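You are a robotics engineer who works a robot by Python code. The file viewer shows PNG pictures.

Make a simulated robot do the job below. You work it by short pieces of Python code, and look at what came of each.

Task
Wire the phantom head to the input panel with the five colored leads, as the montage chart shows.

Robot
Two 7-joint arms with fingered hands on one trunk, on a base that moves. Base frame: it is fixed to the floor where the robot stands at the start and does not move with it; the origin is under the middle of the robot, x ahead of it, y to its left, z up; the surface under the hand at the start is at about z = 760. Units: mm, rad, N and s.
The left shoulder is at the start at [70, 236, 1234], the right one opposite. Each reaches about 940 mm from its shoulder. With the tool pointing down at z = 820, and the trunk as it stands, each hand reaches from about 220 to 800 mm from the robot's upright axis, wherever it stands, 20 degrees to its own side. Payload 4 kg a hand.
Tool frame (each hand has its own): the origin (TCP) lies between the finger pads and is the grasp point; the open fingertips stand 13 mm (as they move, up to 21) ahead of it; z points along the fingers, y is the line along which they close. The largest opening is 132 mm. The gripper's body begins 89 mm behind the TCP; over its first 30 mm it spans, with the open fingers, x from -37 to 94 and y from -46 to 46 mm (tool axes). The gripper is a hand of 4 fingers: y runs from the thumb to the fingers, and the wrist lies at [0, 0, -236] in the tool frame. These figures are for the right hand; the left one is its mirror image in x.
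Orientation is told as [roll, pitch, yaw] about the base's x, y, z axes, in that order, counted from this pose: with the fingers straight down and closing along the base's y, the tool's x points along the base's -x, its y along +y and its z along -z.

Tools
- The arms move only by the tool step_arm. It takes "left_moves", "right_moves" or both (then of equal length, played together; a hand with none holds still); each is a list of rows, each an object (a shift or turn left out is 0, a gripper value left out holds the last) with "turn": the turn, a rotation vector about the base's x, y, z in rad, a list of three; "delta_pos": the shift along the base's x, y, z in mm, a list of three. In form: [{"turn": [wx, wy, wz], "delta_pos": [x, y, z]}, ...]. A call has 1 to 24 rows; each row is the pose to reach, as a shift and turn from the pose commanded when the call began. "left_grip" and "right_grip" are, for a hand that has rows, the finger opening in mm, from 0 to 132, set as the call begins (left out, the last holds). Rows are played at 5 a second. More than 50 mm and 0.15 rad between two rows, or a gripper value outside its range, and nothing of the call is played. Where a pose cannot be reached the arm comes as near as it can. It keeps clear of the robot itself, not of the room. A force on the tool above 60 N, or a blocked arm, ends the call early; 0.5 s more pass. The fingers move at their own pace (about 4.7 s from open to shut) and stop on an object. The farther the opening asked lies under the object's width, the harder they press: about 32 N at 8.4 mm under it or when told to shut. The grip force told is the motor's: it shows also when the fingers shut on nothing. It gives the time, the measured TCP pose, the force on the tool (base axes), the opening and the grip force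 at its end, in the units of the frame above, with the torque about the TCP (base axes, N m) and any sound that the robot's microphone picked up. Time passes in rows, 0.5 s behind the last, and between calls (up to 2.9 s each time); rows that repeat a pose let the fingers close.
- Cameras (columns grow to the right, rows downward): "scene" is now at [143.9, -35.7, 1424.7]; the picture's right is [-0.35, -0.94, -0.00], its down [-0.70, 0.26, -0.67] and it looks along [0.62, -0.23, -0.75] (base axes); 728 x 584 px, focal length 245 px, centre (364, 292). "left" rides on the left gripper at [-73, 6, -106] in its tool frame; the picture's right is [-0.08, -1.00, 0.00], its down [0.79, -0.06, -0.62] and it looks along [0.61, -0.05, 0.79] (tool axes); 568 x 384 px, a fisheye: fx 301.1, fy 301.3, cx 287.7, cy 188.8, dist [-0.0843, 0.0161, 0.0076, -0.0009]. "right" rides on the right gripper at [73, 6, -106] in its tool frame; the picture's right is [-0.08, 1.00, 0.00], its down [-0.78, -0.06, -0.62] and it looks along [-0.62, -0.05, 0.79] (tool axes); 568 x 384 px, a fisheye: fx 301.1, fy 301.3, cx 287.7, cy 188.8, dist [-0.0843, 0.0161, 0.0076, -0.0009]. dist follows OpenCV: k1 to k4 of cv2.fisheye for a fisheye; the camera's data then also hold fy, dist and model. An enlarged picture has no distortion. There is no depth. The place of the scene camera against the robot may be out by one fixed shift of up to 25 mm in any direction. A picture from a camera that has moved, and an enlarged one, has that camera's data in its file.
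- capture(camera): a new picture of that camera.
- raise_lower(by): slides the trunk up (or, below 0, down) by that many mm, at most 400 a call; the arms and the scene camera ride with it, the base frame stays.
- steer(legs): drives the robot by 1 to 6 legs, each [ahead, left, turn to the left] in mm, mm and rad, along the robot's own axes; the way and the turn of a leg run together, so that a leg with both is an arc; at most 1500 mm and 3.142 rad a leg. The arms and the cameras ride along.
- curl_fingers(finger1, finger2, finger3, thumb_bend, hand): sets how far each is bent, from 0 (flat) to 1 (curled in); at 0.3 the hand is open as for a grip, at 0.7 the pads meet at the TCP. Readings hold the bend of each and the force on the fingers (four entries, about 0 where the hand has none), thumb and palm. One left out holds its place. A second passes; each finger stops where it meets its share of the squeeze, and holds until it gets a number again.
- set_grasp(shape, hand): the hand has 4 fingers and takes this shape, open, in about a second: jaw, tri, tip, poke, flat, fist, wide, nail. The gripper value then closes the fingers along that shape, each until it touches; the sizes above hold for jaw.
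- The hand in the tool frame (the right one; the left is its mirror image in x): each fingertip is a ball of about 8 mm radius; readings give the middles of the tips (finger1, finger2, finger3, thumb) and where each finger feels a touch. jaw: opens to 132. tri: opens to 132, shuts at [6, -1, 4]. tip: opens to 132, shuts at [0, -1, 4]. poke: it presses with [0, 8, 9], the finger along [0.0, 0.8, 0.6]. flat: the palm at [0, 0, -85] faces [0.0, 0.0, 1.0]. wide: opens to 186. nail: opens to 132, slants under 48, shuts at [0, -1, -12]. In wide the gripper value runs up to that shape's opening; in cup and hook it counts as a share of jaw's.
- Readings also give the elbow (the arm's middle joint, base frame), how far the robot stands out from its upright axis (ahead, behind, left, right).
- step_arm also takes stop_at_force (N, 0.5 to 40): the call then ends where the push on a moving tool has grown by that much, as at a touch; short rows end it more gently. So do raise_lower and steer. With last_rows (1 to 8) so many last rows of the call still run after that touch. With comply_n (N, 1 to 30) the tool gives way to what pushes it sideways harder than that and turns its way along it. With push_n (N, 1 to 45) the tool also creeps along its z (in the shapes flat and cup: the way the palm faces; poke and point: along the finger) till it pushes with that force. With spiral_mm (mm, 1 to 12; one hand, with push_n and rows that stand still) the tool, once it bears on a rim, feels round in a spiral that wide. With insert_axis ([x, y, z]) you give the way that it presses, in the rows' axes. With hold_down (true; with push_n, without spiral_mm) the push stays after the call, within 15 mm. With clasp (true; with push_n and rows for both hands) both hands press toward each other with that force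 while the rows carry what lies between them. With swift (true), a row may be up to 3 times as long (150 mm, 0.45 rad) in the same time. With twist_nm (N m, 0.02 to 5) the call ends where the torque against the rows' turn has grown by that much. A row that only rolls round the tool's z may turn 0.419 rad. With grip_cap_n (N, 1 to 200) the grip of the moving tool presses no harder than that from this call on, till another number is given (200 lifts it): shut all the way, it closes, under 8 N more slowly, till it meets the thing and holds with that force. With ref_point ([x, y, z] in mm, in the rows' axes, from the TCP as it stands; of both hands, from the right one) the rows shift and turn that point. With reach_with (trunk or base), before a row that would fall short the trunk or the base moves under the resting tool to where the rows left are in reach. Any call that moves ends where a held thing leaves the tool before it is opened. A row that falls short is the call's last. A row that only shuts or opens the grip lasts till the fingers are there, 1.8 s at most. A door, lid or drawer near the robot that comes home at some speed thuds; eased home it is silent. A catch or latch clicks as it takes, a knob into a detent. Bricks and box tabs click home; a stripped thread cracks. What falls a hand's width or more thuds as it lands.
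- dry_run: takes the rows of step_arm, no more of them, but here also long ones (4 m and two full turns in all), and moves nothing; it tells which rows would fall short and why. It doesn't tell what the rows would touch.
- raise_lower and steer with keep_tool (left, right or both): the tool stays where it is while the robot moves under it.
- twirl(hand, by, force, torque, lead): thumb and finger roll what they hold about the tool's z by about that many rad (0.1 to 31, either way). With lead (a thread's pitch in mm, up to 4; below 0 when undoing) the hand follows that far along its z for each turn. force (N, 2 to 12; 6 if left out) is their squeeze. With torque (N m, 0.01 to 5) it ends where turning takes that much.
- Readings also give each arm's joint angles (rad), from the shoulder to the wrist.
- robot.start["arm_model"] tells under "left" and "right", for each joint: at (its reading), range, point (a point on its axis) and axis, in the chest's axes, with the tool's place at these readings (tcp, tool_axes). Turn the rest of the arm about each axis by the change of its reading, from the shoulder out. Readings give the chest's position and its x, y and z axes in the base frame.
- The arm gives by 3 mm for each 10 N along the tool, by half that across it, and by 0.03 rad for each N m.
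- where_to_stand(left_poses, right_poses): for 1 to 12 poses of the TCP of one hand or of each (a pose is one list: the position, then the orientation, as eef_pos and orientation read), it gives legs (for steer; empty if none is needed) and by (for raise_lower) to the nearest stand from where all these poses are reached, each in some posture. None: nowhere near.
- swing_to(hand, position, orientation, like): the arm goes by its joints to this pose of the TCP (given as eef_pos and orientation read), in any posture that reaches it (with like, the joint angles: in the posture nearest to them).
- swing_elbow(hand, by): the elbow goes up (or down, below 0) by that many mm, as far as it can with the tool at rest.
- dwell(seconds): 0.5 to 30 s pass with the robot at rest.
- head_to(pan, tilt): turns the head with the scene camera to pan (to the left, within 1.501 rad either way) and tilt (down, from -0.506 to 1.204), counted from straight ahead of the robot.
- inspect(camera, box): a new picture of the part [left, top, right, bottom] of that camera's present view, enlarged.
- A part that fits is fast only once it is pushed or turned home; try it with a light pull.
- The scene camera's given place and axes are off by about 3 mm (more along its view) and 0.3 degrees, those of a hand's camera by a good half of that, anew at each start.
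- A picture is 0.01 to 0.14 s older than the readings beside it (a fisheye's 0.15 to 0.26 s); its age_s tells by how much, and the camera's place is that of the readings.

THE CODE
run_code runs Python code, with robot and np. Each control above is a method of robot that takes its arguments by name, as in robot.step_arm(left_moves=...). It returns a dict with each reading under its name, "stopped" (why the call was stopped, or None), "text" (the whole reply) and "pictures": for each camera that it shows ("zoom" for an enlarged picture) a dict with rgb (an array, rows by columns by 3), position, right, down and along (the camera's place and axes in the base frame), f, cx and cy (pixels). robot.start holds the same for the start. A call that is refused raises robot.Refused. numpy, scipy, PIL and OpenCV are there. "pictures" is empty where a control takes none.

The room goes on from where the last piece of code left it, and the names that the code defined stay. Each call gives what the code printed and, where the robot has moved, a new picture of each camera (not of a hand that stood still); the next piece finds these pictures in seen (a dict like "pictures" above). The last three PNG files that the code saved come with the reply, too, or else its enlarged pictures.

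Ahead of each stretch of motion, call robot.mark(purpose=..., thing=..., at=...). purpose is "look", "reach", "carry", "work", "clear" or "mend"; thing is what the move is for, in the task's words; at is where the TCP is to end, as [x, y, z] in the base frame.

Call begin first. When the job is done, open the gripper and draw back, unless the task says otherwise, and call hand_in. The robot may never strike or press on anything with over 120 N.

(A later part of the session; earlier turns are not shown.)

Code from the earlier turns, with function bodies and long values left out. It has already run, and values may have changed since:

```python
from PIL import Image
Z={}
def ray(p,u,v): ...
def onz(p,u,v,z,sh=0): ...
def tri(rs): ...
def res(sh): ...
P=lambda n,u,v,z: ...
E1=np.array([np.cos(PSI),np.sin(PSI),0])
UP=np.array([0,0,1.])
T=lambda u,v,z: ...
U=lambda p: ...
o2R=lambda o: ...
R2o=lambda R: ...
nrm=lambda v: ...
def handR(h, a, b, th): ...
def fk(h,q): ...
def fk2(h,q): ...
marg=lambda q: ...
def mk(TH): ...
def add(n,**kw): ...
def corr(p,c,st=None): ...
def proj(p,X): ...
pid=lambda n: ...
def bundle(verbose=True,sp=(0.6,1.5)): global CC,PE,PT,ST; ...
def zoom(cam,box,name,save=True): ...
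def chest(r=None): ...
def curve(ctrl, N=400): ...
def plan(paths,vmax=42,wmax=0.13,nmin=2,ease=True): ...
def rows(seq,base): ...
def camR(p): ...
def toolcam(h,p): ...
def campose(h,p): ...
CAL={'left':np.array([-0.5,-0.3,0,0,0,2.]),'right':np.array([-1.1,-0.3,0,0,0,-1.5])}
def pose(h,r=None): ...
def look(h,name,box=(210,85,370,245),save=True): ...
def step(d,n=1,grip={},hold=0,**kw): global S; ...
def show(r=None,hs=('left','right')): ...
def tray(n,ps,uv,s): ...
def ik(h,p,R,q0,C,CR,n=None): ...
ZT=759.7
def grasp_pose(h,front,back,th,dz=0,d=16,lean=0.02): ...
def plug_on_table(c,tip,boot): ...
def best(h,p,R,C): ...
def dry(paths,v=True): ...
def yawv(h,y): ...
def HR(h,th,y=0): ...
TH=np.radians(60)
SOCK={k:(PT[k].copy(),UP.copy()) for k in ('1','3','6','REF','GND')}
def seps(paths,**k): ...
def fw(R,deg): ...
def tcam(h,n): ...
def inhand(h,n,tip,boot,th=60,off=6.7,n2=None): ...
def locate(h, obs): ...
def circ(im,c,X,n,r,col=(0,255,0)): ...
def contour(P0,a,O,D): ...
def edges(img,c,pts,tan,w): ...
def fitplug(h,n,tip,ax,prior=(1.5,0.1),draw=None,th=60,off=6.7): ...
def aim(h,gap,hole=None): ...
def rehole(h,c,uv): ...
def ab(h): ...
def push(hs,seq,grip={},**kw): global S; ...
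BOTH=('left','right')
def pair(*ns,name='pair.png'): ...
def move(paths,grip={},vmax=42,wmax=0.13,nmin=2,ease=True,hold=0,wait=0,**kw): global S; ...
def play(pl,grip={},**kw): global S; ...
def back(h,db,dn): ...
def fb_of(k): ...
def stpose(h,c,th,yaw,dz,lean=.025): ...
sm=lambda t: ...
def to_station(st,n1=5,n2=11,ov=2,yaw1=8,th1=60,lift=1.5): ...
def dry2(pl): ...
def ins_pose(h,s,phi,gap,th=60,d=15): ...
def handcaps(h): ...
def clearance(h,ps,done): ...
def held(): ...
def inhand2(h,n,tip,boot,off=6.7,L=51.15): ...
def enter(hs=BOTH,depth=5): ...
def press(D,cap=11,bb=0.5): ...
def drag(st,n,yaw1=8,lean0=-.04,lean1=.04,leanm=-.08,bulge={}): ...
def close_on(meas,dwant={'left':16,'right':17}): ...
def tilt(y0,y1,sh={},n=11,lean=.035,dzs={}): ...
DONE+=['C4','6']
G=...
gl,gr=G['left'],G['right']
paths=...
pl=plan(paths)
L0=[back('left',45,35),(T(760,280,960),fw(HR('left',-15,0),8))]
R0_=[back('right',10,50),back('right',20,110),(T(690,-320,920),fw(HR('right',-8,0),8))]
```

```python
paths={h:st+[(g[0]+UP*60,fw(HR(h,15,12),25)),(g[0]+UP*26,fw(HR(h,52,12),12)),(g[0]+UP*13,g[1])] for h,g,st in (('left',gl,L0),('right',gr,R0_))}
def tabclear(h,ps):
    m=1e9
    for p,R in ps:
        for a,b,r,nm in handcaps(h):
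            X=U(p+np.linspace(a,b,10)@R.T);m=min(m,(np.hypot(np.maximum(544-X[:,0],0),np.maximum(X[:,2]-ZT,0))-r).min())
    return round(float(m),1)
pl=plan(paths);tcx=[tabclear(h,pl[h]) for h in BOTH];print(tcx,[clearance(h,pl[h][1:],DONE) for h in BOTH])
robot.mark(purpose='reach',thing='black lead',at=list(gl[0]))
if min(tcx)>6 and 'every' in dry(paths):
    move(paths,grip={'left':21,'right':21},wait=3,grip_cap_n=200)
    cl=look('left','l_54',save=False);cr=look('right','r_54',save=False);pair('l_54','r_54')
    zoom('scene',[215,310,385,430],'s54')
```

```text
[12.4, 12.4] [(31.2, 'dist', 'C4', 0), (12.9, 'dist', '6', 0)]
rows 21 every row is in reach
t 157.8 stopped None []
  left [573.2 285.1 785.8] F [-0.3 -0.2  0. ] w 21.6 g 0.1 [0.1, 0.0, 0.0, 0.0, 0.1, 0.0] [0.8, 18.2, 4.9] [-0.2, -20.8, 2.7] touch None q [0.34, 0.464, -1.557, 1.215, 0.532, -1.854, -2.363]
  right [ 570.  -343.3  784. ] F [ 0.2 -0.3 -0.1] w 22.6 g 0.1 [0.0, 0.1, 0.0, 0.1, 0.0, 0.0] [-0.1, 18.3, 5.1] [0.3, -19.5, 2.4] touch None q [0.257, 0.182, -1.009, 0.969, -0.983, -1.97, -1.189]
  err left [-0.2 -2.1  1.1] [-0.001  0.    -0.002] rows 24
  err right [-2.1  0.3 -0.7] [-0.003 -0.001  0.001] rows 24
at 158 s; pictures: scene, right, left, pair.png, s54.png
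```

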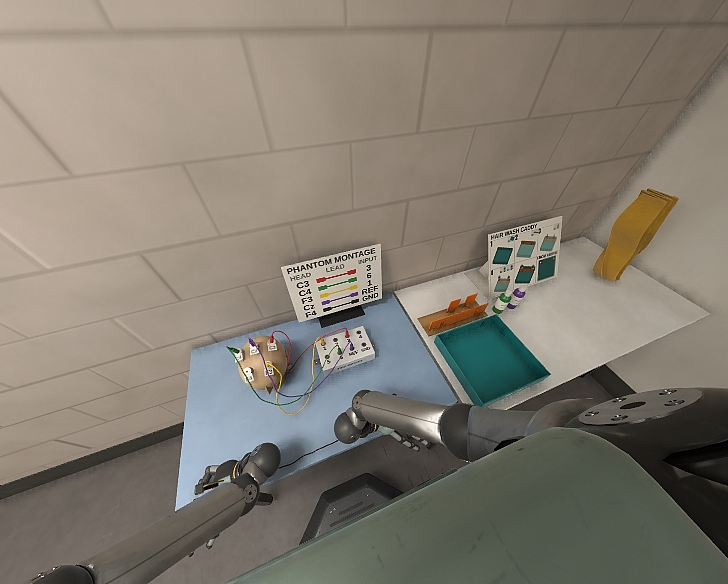

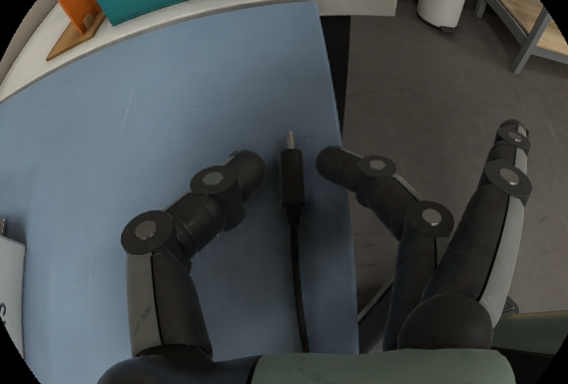

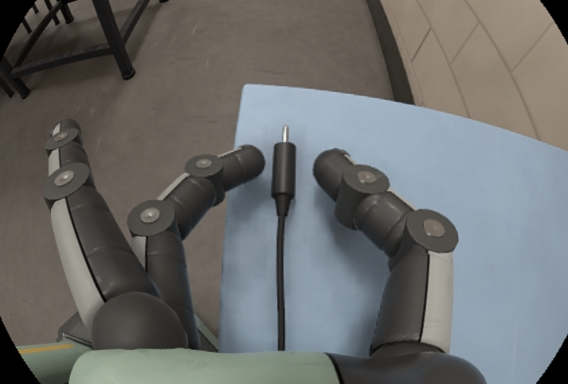

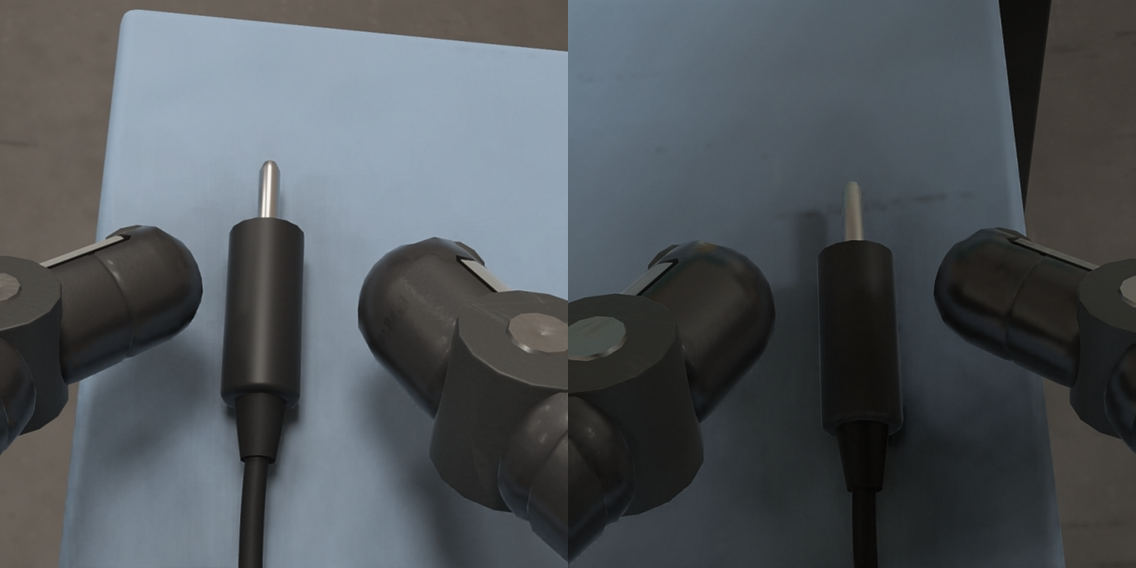

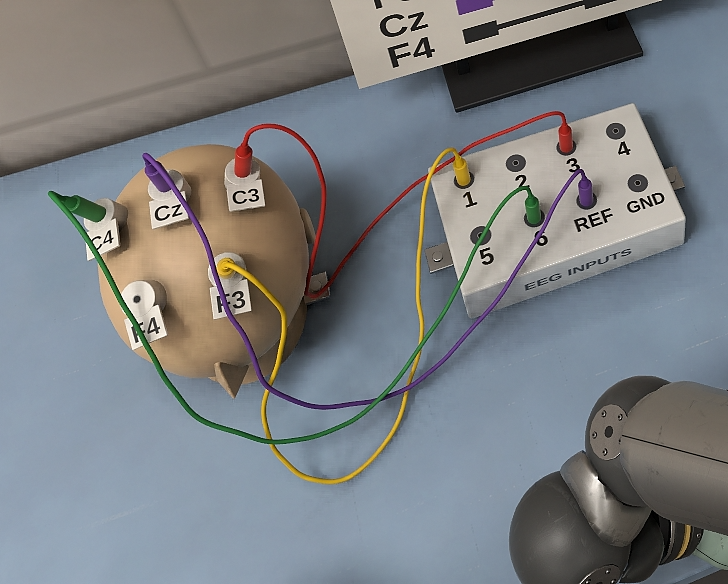

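```python
FB={'left':plug_on_table(cl,(270,160),(258,459)),'right':plug_on_table(cr,(284,181),(297,488))}
G={h:grasp_pose(h,*FB[h],TH,dz=-0.5,d=16,lean=.03) for h in FB}
move({h:[G[h]] for h in G},vmax=6)
cl=look('left','l_55',save=False);cr=look('right','r_55',save=False);pair('l_55','r_55')
```

```text
plug [574.  296.2 765.7] len 51.5 dir [0. 1. 0.]
plug [ 573.1 -349.8  765.7] len 51.9 dir [-0. -1.  0.]
t 159.3 stopped None []
  left [570.8 290.8 770.7] F [-0.5  1.3  4.7] w 21.6 g 0.0 [0.1, 4.1, 0.0, 0.0, 0.2, 0.0] [0.8, 18.2, 4.9] [-0.2, -20.8, 2.7] touch [None, [4.7, 16.6, 15.2], None, None] q [0.312, 0.435, -1.517, 1.134, 0.52, -1.803, -2.361]
  right [ 570.5 -344.3  771. ] F [-0.6 -1.   7.7] w 22.6 g 8.3 [0.1, 4.0, 0.0, 0.1, 3.9, 0.0] [0.1, 18.0, 5.1] [0.3, -19.5, 2.4] touch [None, [-4.8, 17.1, 14.3], None, [-5.6, -21.7, 14.0]] q [0.298, 0.159, -1.077, 0.874, -0.955, -1.888, -1.182]
  err left [-2.1  0.2 -0.5] [-0.    -0.004  0.006] rows 5
  err right [-1.5 -0.2 -0.2] [-0.002  0.001 -0.002] rows 5
at 159 s; pictures: scene, right, left, pair.png
```

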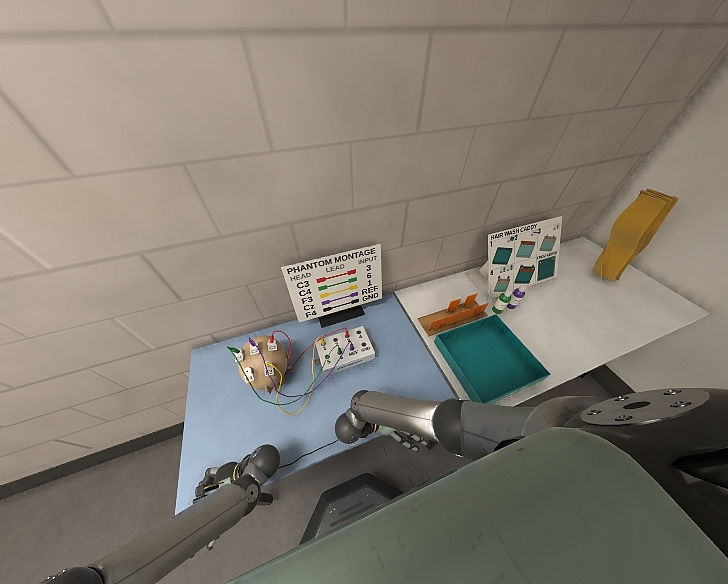

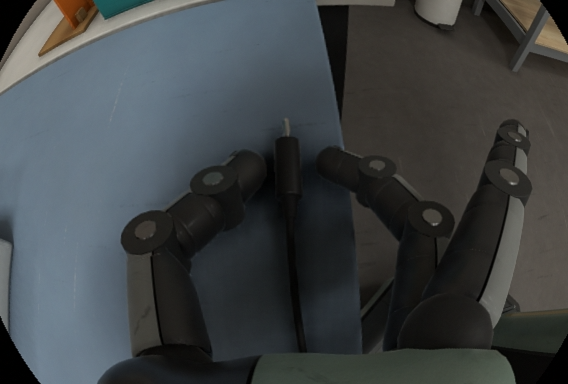

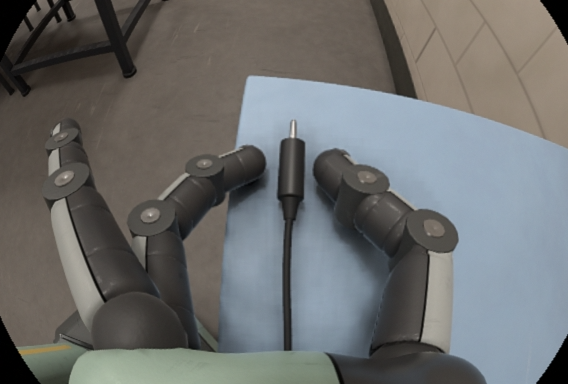

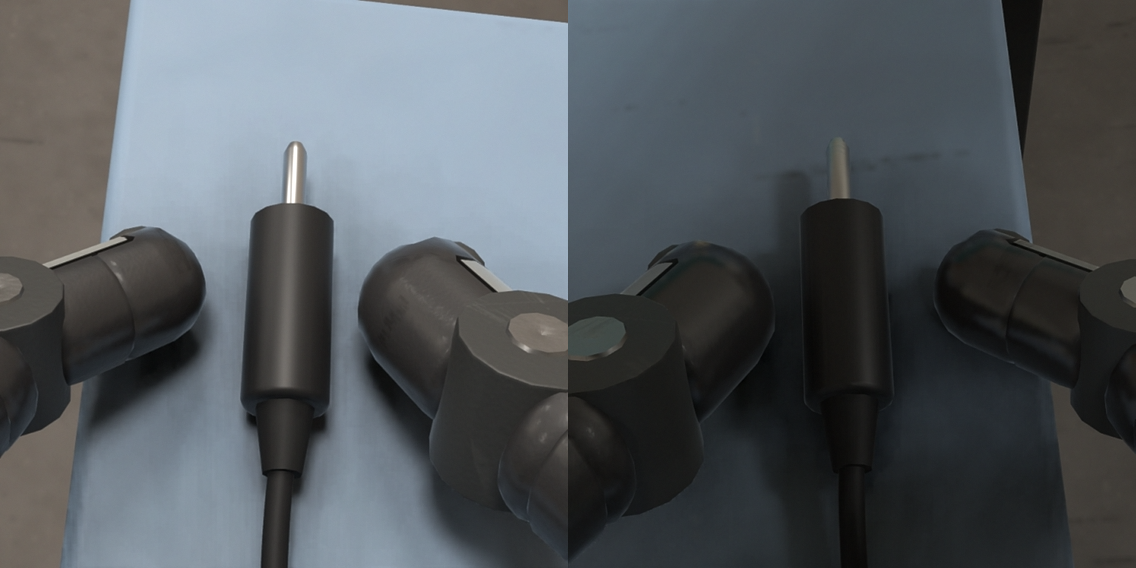

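```python
close_on({'left':('l_55',(296,141),(281,472)),'right':('r_55',(270,137),(284,467))},{'left':15,'right':15.5})
if held():
    robot.mark(purpose='carry',thing='black lead',at=list(ins_pose('left','F4',0,9)[0]))
    step({'left':(UP*10+E1*3,-E1*0.05),'right':(UP*10+E1*3,E1*0.05)},n=3);held()
look('left','l_56',save=False);look('right','r_56',save=False);pair('l_56','r_56')
def curve3(ns,ps_,nl,pl_,f4):
    cs=corr(Z[ns],CC[0]);o,d=ray(cs,*f4);sh=PT['F4']-(o+d*((PT['F4']-o)@d));c2=corr(Z[nl],CAL['left'])
    pl_=np.array(pl_,float);dense=np.vstack([np.linspace(a,b,40) for a,b in zip(pl_[:-1],pl_[1:])]);out=[]
    for uv in ps_:
        o,d=ray(cs,*uv);r=[tri([(o+sh,d),ray(c2,*q)]) for q in dense];j=int(np.argmin([np.linalg.norm(x[1][0]) for x in r]));out.append(r[j][0]);print(U(r[j][0]).round(),np.linalg.norm(r[j][1][0]).round(1))
    return np.array(out)
g48=curve3('s48',[(150,272),(170,303),(190,338),(205,365)],'l_48w',[(0,288),(30,350),(60,402),(110,470)],(190,301))
p48=curve3('s48',[(262,240),(273,280),(285,318),(305,362)],'l_48w',[(0,240),(30,300),(70,360),(110,405),(165,455)],(190,301))
cs=corr(Z['s54'],CC[0]);o,d=ray(cs,137,299);sh=PT['F4']-(o+d*((PT['F4']-o)@d))
GC=np.array([onz(cs,*uv,z,sh) for uv,z in (((52,193),1005),((72,225),1008),((97,263),996),((120,300),975),((143,338),945),((162,375),915),((195,418),875))]);print(U(GC).round())
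PC=np.array([onz(cs,*uv,z,sh) for uv,z in (((146,155),1025),((172,178),1030),((200,225),1010),((214,268),985),((228,315),955),((252,358),915))]);print(U(PC).round())
```

```text
left tip [-10.3  -1.6  31.2] axis [-0.5   -0.009  0.866] len 51.3
 d 14.443640853887064 yaw -0.00885011553599424
right tip [10.6 -0.8 31.7] axis [0.5   0.    0.866] len 51.3
 d 15.091719707309803 yaw -0.00020390809946391197
t 160.6 stopped None []
  left [569.2 289.  771.7] F [-3.7  1.4  8.6] w 4.9 g 5.2 [0.0, 10.0, 0.1, 0.0, 3.2, 0.0] [-0.4, 15.4, 5.8] [0.7, -10.7, 4.1] touch [None, [3.6, 12.5, 13.8], None, [2.9, -5.6, 7.6]] q [0.316, 0.431, -1.524, 1.133, 0.515, -1.808, -2.363]
  right [ 571.2 -344.4  771.1] F [ 1.1 -0.5  5. ] w 13.8 g 5.1 [0.0, 1.7, 0.0, 0.0, 7.2, 0.0] [0.2, 10.1, 3.3] [-0.1, -14.8, 3.2] touch [None, [-2.8, 4.0, 4.4], None, [-5.2, -14.7, 11.2]] q [0.298, 0.159, -1.079, 0.876, -0.953, -1.888, -1.178]
held [True, True]
t 162.4 stopped None []
  left [573.7 290.7 780.5] F [-0.5  0.5 -1.1] w 5.0 g 3.0 [0.0, 3.5, 0.0, 0.0, 3.6, 0.0] [-0.3, 14.4, 5.9] [0.1, -10.7, 3.2] touch [None, [1.9, 8.1, 7.1], None, [2.3, -3.1, 5.8]] q [0.314, 0.489, -1.506, 1.234, 0.524, -1.805, -2.374]
  right [ 572.8 -342.1  778.2] F [ 0.4  0.5 -0.8] w 10.8 g 3.1 [0.0, 2.1, 0.0, 0.0, 2.1, 0.0] [-0.4, 9.4, 4.1] [-0.6, -13.7, 3.5] touch [None, [-2.0, 3.8, 4.0], None, [-1.7, -6.4, 5.5]] q [0.257, 0.197, -0.993, 0.99, -1.004, -1.922, -1.192]
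held [True, True]
[801. 101. 995.] 0.1
[788.  97. 975.] 0.1
[775.  93. 952.] 2.0
[765.  85. 946.] 9.7
[805.  38. 984.] 0.1
[787.  38. 965.] 0.1
[771.  39. 942.] 0.1
[755.  35. 916.] 4.4
[[ 866.  126. 1005.]
 [ 834.  113. 1008.]
 [ 808.  102.  996.]
 [ 788.   96.  975.]
 [ 773.   93.  945.]
 [ 757.   91.  915.]
 [ 738.   83.  875.]]
[[ 859.   59. 1025.]
 [ 831.   42. 1030.]
 [ 803.   33. 1010.]
 [ 783.   33.  985.]
 [ 763.   35.  955.]
 [ 748.   32.  915.]]
at 162 s; pictures: scene, right, left, pair.png
```

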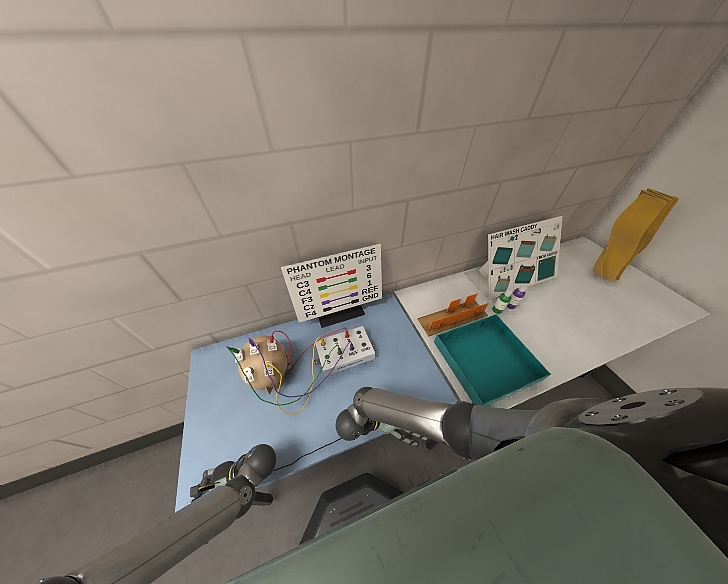

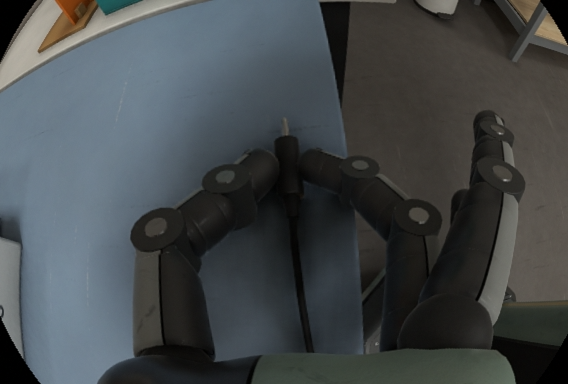

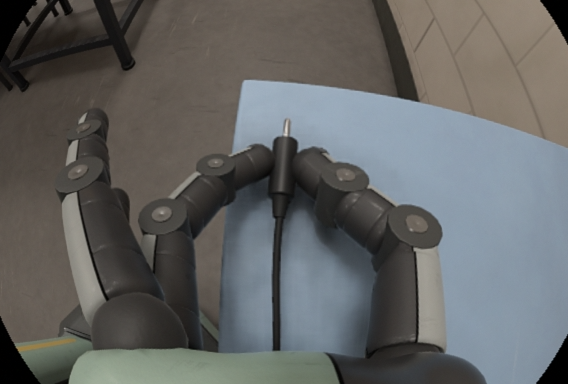

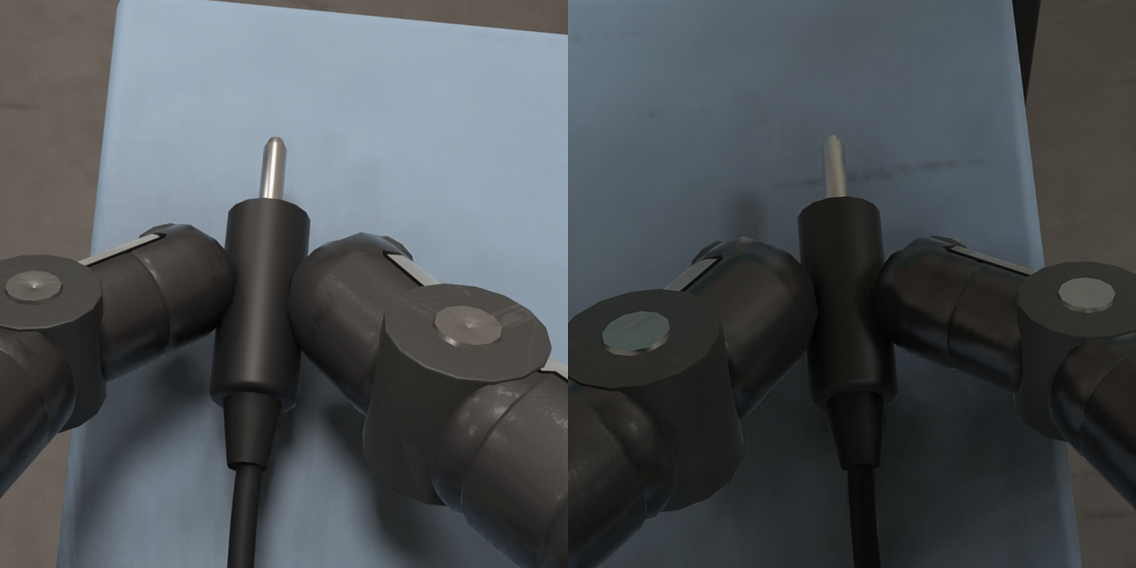

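```python
OFS={'left':T(-1,2.3,1.5),'right':T(-0.5,1.5,3.5)}
IL,IR=ins_pose('left','F4',15,10,d=15),ins_pose('right','GND',22,10,d=15)
IL=(IL[0]-IL[1][:,1]*2.5,IL[1])
n=SOCK['F4'][1];bL=nrm(IL[1][:,2]-n*(n@IL[1][:,2]))
paths={'left':[(T(580,286,800),HR('left',45,5)),(T(605,275,830),fw(HR('left',12,0),16)),(T(665,240,900),fw(HR('left',-15,0),32)),(T(715,175,990),fw(HR('left',-30,-5),30)),(IL[0]-bL*48+n*12,IL[1]),(IL[0]-bL*15+n*2,IL[1]),IL],
'right':[(T(580,-342,800),HR('right',45,5)),(T(605,-345,830),fw(HR('right',12,0),16)),(T(665,-330,900),fw(HR('right',-15,0),30)),(T(735,-270,960),fw(IR[1],10)),(T(810,-272,910),IR[1]),(IR[0]+T(-3,0,22),IR[1]),IR]}
seps(paths);pl=plan(paths);print([clearance(h,pl[h],DONE) for h in BOTH],[tabclear(h,pl[h]) for h in BOTH],clearance('left',[ins_pose('left','F4',15,-14)],DONE),clearance('right',[ins_pose('right','GND',22,-14)],DONE))
dry(paths)
```

```text
[((575, 290, 783), (574, -342, 783), 631), ((578, 288, 791), (578, -342, 792), 629), ((582, 286, 799), (583, -342, 801), 628), ((586, 283, 807), (588, -343, 809), 626), ((591, 281, 813), (593, -344, 815), 624), ((596, 279, 819), (599, -344, 823), 622), ((602, 276, 827), (607, -343, 832), 618), ((611, 271, 836), (617, -341, 844), 612), ((620, 266, 848), (630, -339, 859), 604), ((632, 259, 862), (645, -334, 876), 593), ((645, 251, 878), (664, -326, 897), 577), ((660, 239, 898), (684, -312, 916), 552), ((678, 222, 924), (702, -298, 932), 521), ((694, 202, 952), (721, -285, 943), 487), ((715, 182, 977), (750, -273, 945), 457), ((742, 168, 985), (786, -272, 926), 445), ((771, 153, 980), (817, -279, 898), 442), ((782, 126, 979), (830, -289, 871), 431), ((785, 112, 981), (833, -290, 855), 424)]
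[(41.4, 'mid', 'C4', 18), (35.3, 'dist', 'REF', 18)] [10.9, 11.0] (29.1, 'mid', 'C4', 0) (32.3, 'dist', 'REF', 0)
rows 19 every row is in reach
at 162 s; pictures: scene
```

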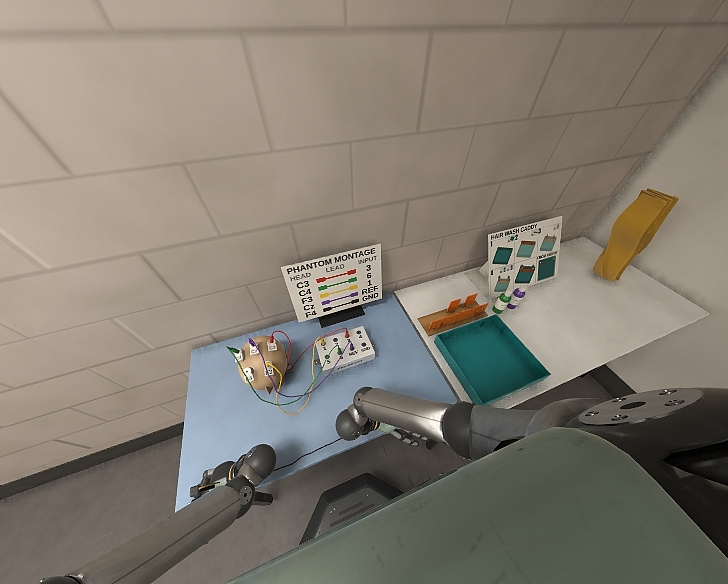

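```python
paths={'left':[(T(580,286,800),HR('left',45,5)),(T(605,275,830),fw(HR('left',12,0),16)),(T(660,240,905),fw(HR('left',-15,0),32)),(T(690,185,1045),fw(HR('left',-30,-5),28)),(IL[0]-bL*48+n*50,IL[1]),(IL[0]-bL*40+n*2,IL[1]),(IL[0]-bL*12,IL[1]),IL],
'right':[(T(580,-342,800),HR('right',45,5)),(T(605,-345,830),fw(HR('right',12,0),16)),(T(660,-335,905),fw(HR('right',-15,0),30)),(T(695,-300,1040),fw(HR('right',-25,-10),18)),(T(800,-270,1030),IR[1]),(IR[0]+T(-3,8,60),IR[1]),IR]}
seps(paths,vmax=36);pl=plan(paths,36);cs=[clearance(h,pl[h],DONE) for h in BOTH];print(cs)
if min(c[0] for c in cs)>15 and 'every' in dry2({h:v[:24] for h,v in pl.items()}):
    move(paths,vmax=36)
    cl=look('left','l_57',(215,60,385,230),False);cr=look('right','r_57',(205,60,375,230),False);pair('l_57','r_57',name='p1.png')
    zoom('left',[220,20,480,200],'l_57w',False);zoom('right',[110,20,370,170],'r_57w',False);pair('l_57w','r_57w')
    zoom('scene',[215,310,385,430],'s57')
```

```text
[((575, 290, 783), (574, -342, 783), 631), ((578, 288, 790), (578, -342, 792), 630), ((582, 286, 798), (583, -342, 801), 628), ((586, 284, 805), (588, -343, 809), 626), ((590, 282, 812), (593, -344, 815), 625), ((594, 280, 817), (599, -344, 823), 623), ((600, 277, 824), (606, -344, 832), 620), ((606, 273, 832), (616, -343, 845), 616), ((614, 269, 843), (627, -341, 860), 610), ((623, 263, 855), (641, -338, 880), 602), ((634, 257, 870), (656, -333, 909), 590), ((645, 248, 888), (668, -325, 941), 576), ((657, 237, 913), (678, -317, 974), 558), ((666, 226, 940), (691, -307, 1006), 538), ((673, 215, 968), (715, -296, 1029), 516), ((680, 204, 996), (748, -285, 1035), 495), ((692, 191, 1021), (781, -277, 1025), 476), ((716, 178, 1032), (805, -274, 999), 461), ((742, 169, 1019), (817, -277, 966), 455), ((764, 160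, 999), (824, -281, 931), 450), ((778, 146, 976), (829, -285, 896), 441), ((783, 123, 978), (832, -289, 869), 428), ((785, 112, 981), (833, -290, 855), 424)]
[(41.4, 'mid', 'C4', 22), (34.5, 'dist', 'REF', 21)]
every row is in reach
t 168.2 stopped None []
  left [785.3 112.3 982.5] F [-0.4  0.5 -0.1] w 4.6 g 2.9 [0.0, 3.5, 0.0, 0.0, 3.5, 0.0] [-0.3, 14.4, 5.9] [0.1, -9.3, 4.1] touch [None, [1.9, 7.9, 7.2], None, [2.5, -3.1, 5.0]] q [0.03, 0.55, -0.072, 1.721, -1.084, -0.314, -1.616]
  right [ 835.  -291.2  856.4] F [-0.4  0.9  0.2] w 8.5 g 3.4 [0.0, 2.5, 0.0, 0.0, 2.4, 0.0] [-0.4, 9.4, 4.1] [-0.6, -14.4, 4.1] touch [None, [-2.1, 4.5, 4.7], None, [-1.8, -7.5, 6.5]] q [0.806, 0.696, -1.278, 1.094, -0.792, 0.063, -1.018]
  err left [0.4 0.6 1.8] [-0.003  0.003 -0.005] rows 23
  err right [ 2.3 -0.7  1.2] [ 0.003 -0.    -0.008] rows 23
at 168 s; pictures: scene, right, left, p1.png, pair.png, s57.png
```

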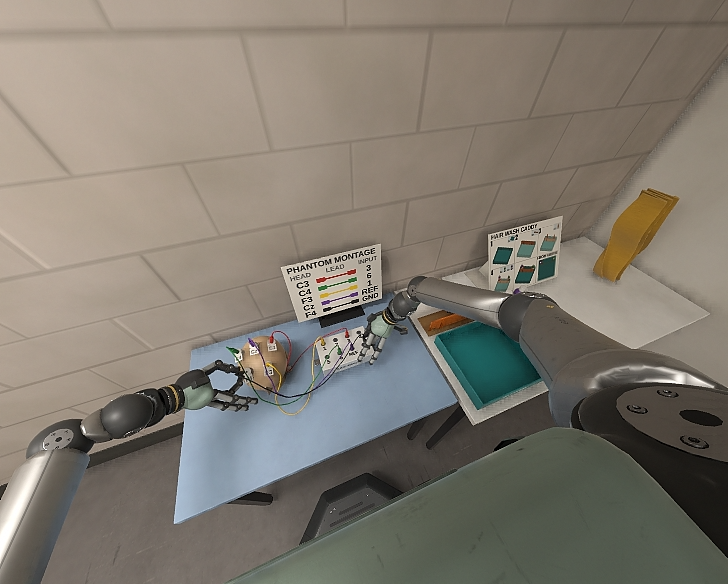

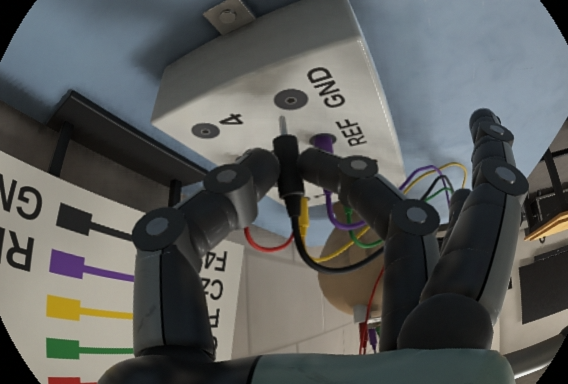

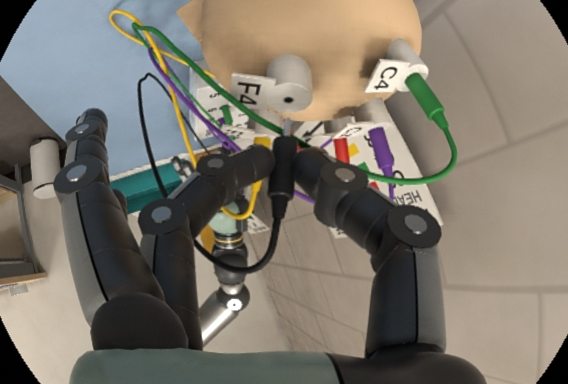

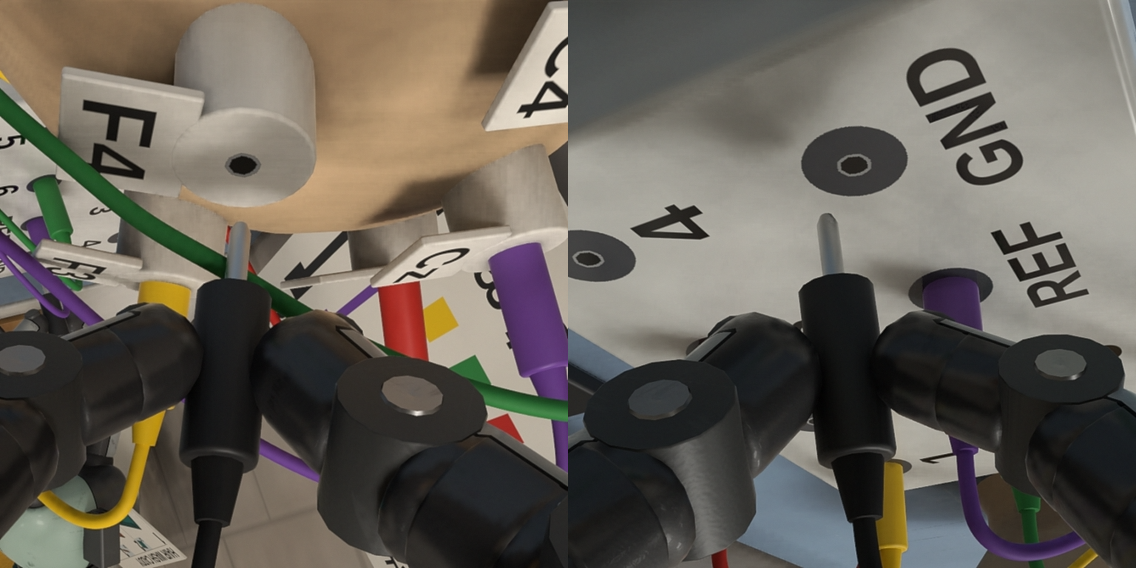

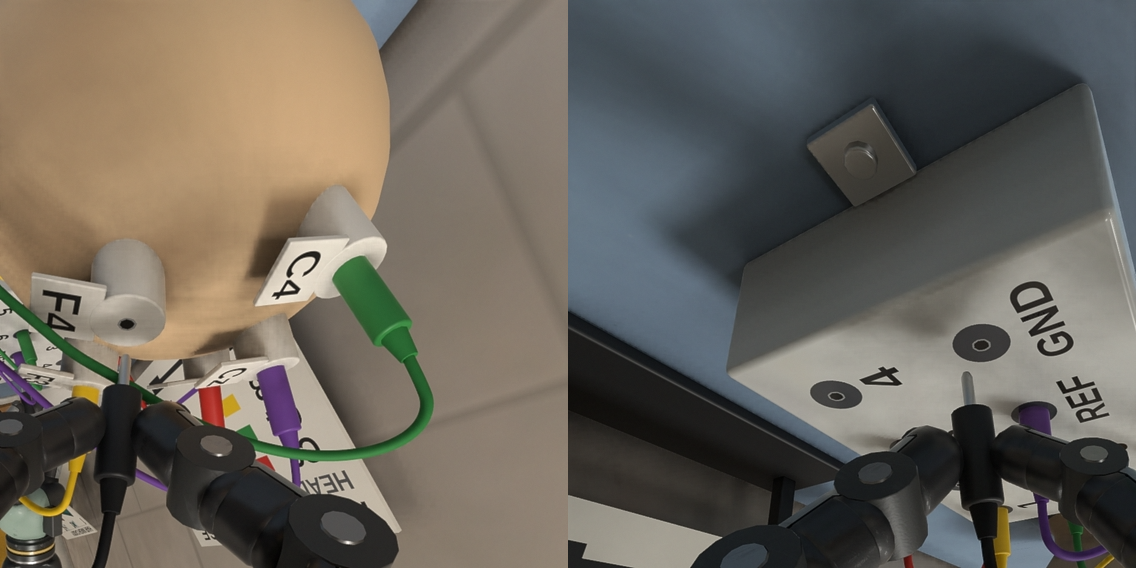

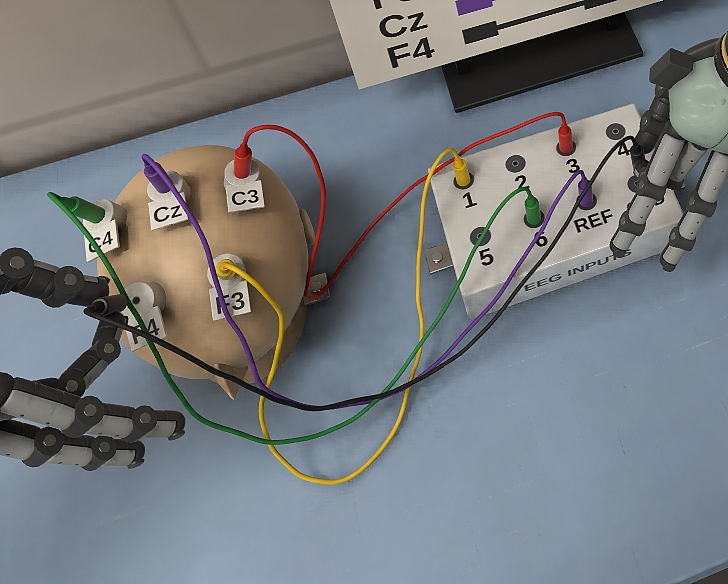

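```python
IH={'left':inhand2('left','l_57',(241,222),(211,523)),'right':inhand2('right','r_57',(258,213),(296,518))}
sR=locate('right',[('r_57','GND',286,165),('r_57','4',21.5,259)])
zoom('scene',[232,362,268,392],'s58');zoom('left',[245,85,335,175],'l_58')
for k in ('F4','C4','Cz'): print(k,proj(corr(Z['l_57w'],CAL['left']),PT[k]+OFS['left']))
```

```text
left tip [-11.1   1.4  31. ] axis [-0.521 -0.046  0.852] th 58.5
right tip [12.6 -2.7 31.2] axis [ 0.553 -0.072  0.83 ] th 56.3
right shift [0.1 2.1 4.9] res [0.14 0.14]
F4 [129.212 323.482]
C4 [352.976 267.94 ]
Cz [272.502 367.822]
at 168 s; pictures: s58.png, l_58.png
```

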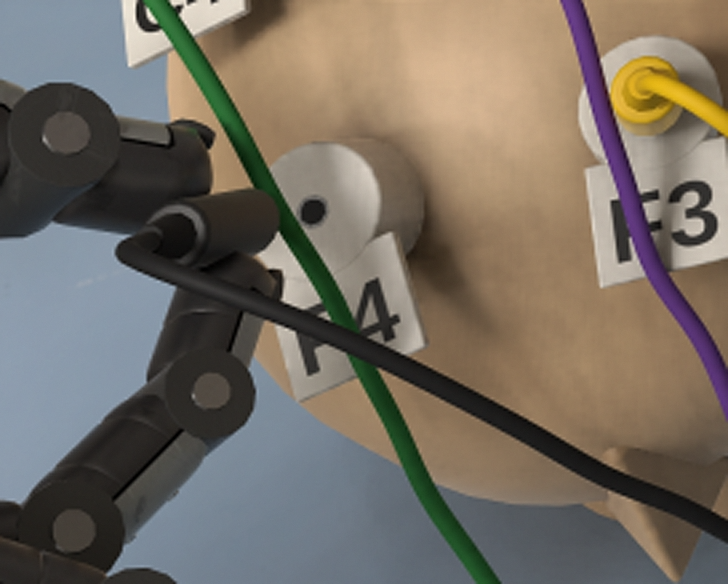

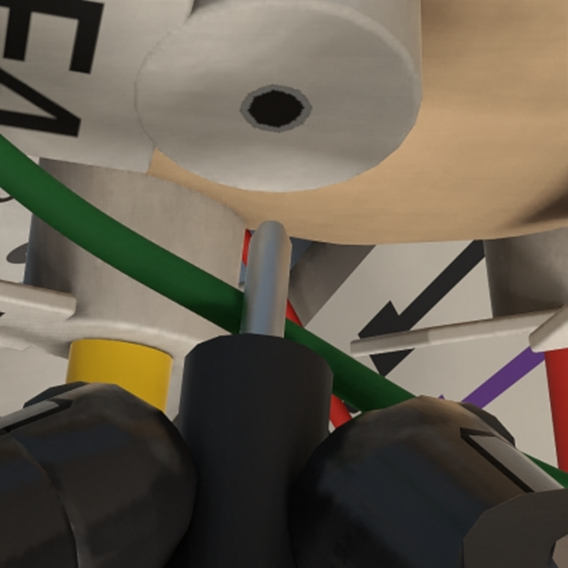

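```python
cw=corr(Z['l_57w'],CAL['left'])
for k in ('C4a','C4b','Cza','F4a','F4b'): print(k,proj(cw,PT[k]+OFS['left']))
sL=locate('left',[('l_57','F4',242,164.5),('l_57w','C4a',289,239),('l_57w','C4b',256,305)])
HOLE={'left':(PT['F4']+sL,SOCK['F4'][1]),'right':(PT['GND']+sR,UP)}
rehole('left',cl,(242,164.5));rehole('right',cr,(286,165))
c8=corr(Z['l_58'],CAL['left']);im=Z['l_58']['rgb'].copy();X,n=HOLE['left'];circ(im,c8,X-.7*n,n,12);Image.fromarray(im).save('ov.png')
A,B=ab('left');side=lambda g,b:(aim('left',g)[0]+B*b,aim('left',g)[1])
move({'left':[side(10,-7),side(2.8,-7)],'right':[aim('right',6),aim('right',3.2)]},vmax=6,nmin=4)
cl=look('left','l_59',(225,80,365,220),False);cr=look('right','r_59',(190,80,350,230),False);pair('l_59','r_59',name='p1.png')
zoom('left',[220,20,480,200],'l_59w',False);zoom('scene',[232,362,268,392],'s59',False);pair('l_59w','s59')
```

```text
C4a [294.934 238.493]
C4b [250.522 306.667]
Cza [225.514 362.978]
F4a [ 34.612 275.132]
F4b [ 31.036 329.656]
left shift [-1.9  3.2  1.7] res [0.43 1.54 1.95]
left hole moved [-0.4 -0.2 -0. ] gap 11.5 lat [ 0.3 -0.3  0.2]
right hole moved [ 0.  -0.1 -0.1] gap 12.0 lat [ 3.2 -4.9  0. ]
t 169.5 stopped None []
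  left [787.8 116.8 972.2] F [ 0.1  0.2 -0.8] w 4.6 g 2.7 [0.0, 3.6, 0.0, 0.0, 3.6, 0.0] [-0.3, 14.4, 5.9] [0.1, -9.3, 4.1] touch [None, [2.4, 8.4, 6.8], None, [1.9, -3.2, 5.1]] q [0.063, 0.545, -0.066, 1.639, -1.124, -0.269, -1.637]
  right [ 831.8 -289.6  846.2] F [ 0.   0.6 -0.2] w 8.5 g 2.5 [0.0, 2.4, 0.0, 0.0, 2.5, 0.0] [-0.4, 9.4, 4.1] [-0.6, -14.4, 4.1] touch [None, [-1.7, 3.4, 4.2], None, [-2.1, -7.4, 5.7]] q [0.813, 0.644, -1.283, 0.949, -0.824, 0.206, -1.056]
  err left [-0.  -1.5 -0.1] [-0.005 -0.004  0.004] rows 4
  err right [-2.5  0.8 -3.1] [-0.     0.007 -0.001] rows 4
at 169 s; pictures: scene, right, left, ov.png, p1.png, pair.png
```

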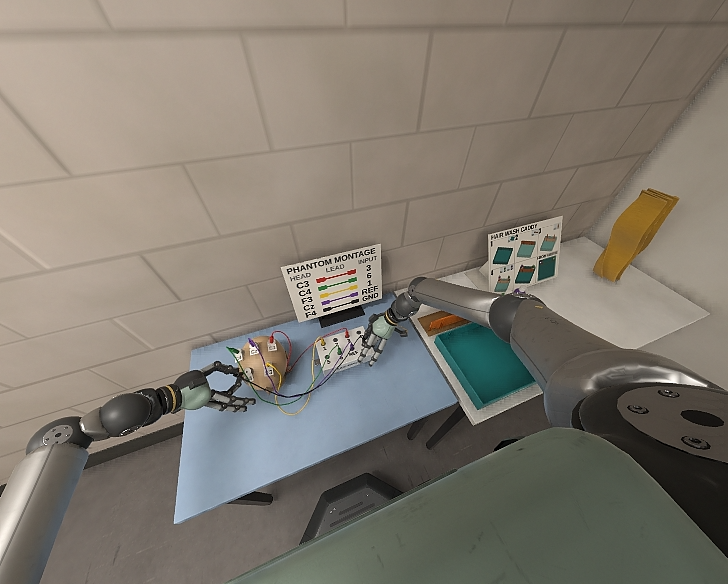

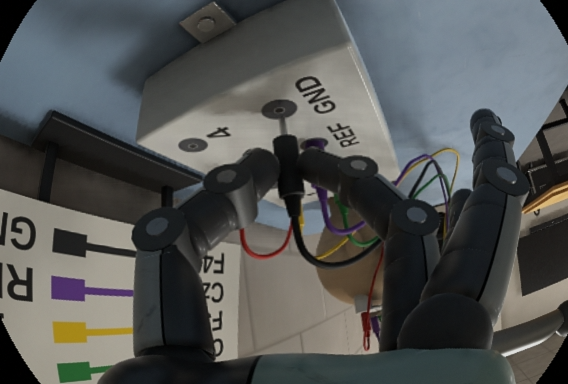

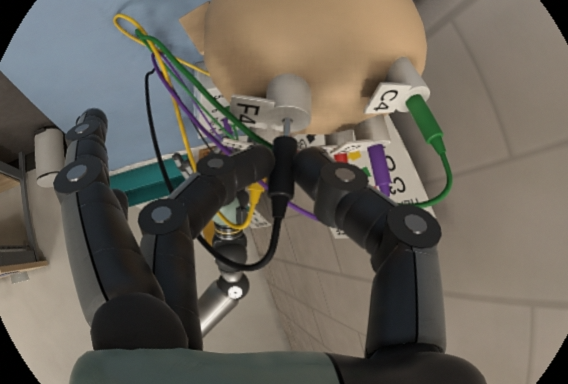

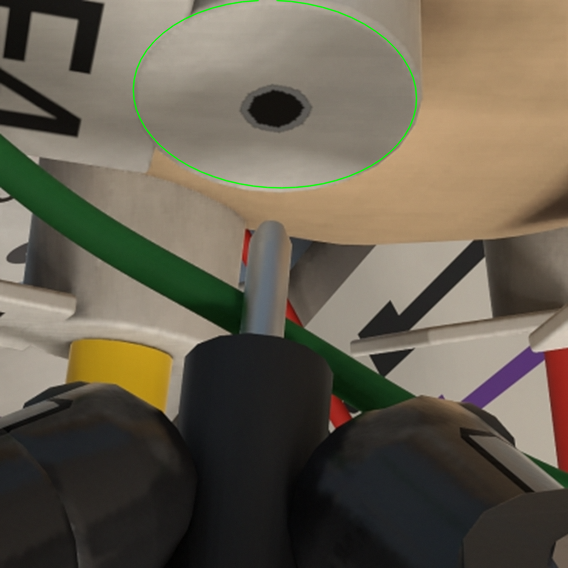

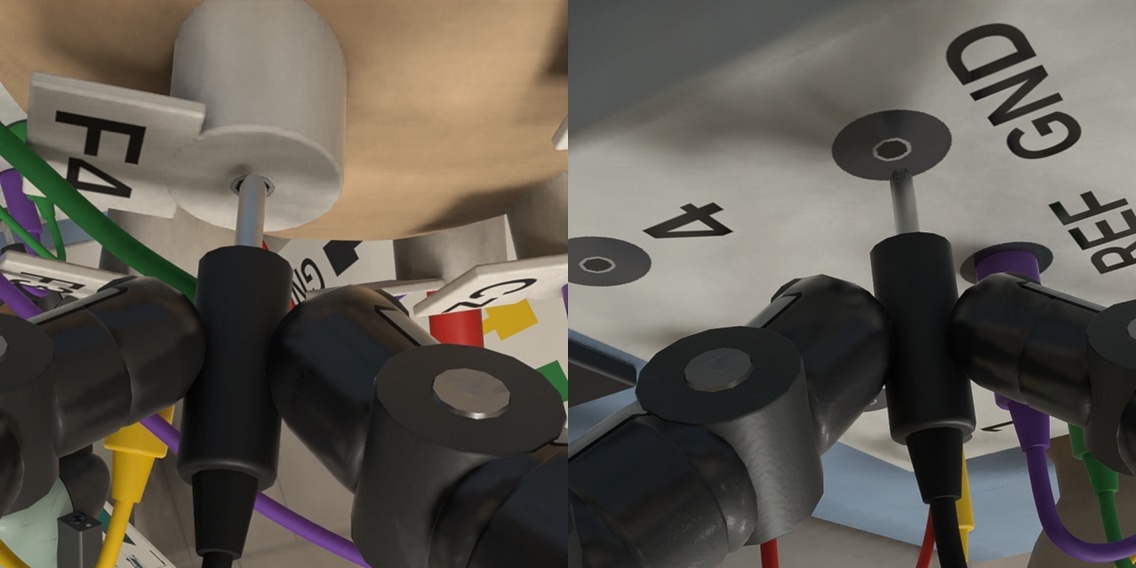

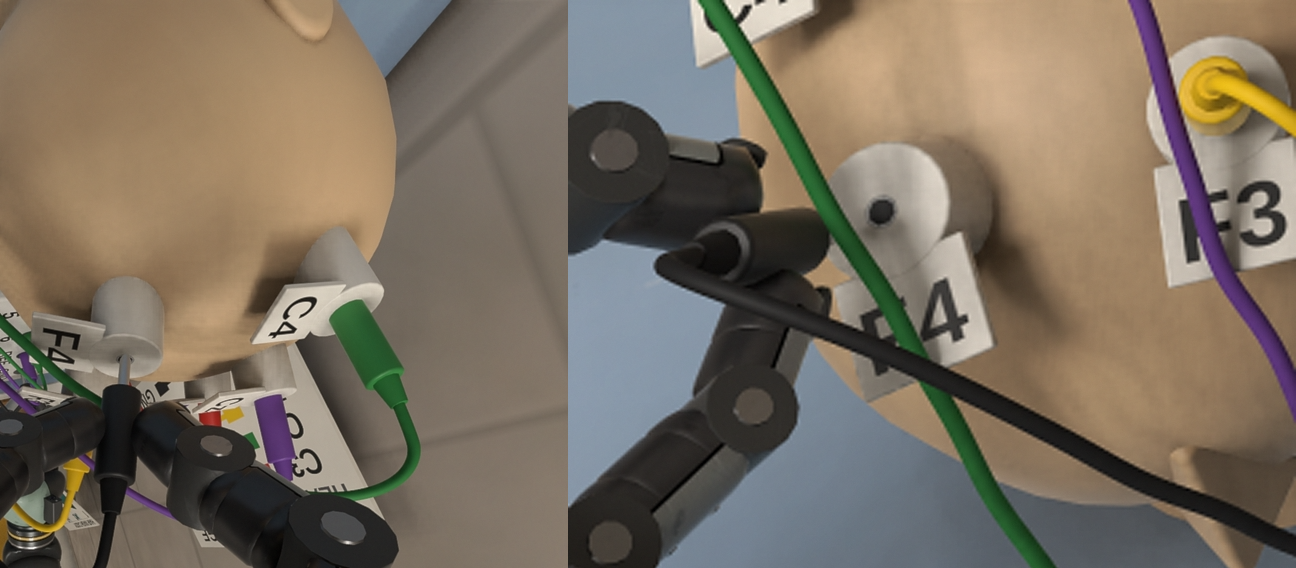

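```python
IH['left']=inhand2('left','l_59',(256,174),(217,554))
sL2=locate('left',[('l_59','F4',252.5,186),('l_59w','C4a',286,285),('l_59w','C4b',251,342)])
HOLE['left']=(PT['F4']+sL2,SOCK['F4'][1]);rehole('left',cl,(252.5,186))
p,R=pose('left');X,n=HOLE['left']
move({'left':[(X+n*2.5-R@IH['left'][0],R)]},vmax=4,nmin=3)
cl=look('left','l_60',(225,80,365,220),False);cr=look('right','r_60',(190,80,350,230),False);pair('l_60','r_60',name='p1.png')
zoom('left',[220,20,480,200],'l_60w',False);zoom('scene',[232,362,268,392],'s60',False);pair('l_60w','s60')
```

```text
left tip [-11.1   1.2  31.1] axis [-0.52  -0.049  0.853] th 58.6
left shift [-1.2  2.7  0.1] res [0.5  1.24 1.58]
left hole moved [-0.3 -0.2  0.3] gap 3.3 lat [-1.   7.2 -1.8]
t 170.7 stopped None []
  left [790.5 110.8 971.5] F [-0.   0.5  0.5] w 4.6 g 3.7 [0.0, 3.6, 0.0, 0.0, 3.7, 0.0] [-0.3, 14.4, 5.9] [0.1, -9.3, 4.1] touch [None, [1.1, 8.6, 6.8], None, [1.6, -2.5, 5.0]] q [0.07, 0.536, -0.079, 1.644, -1.117, -0.283, -1.63]
  err left [ 1.1 -0.3 -0.8] [0.003 0.    0.004] rows 4
at 171 s; pictures: scene, left, p1.png, pair.png
```

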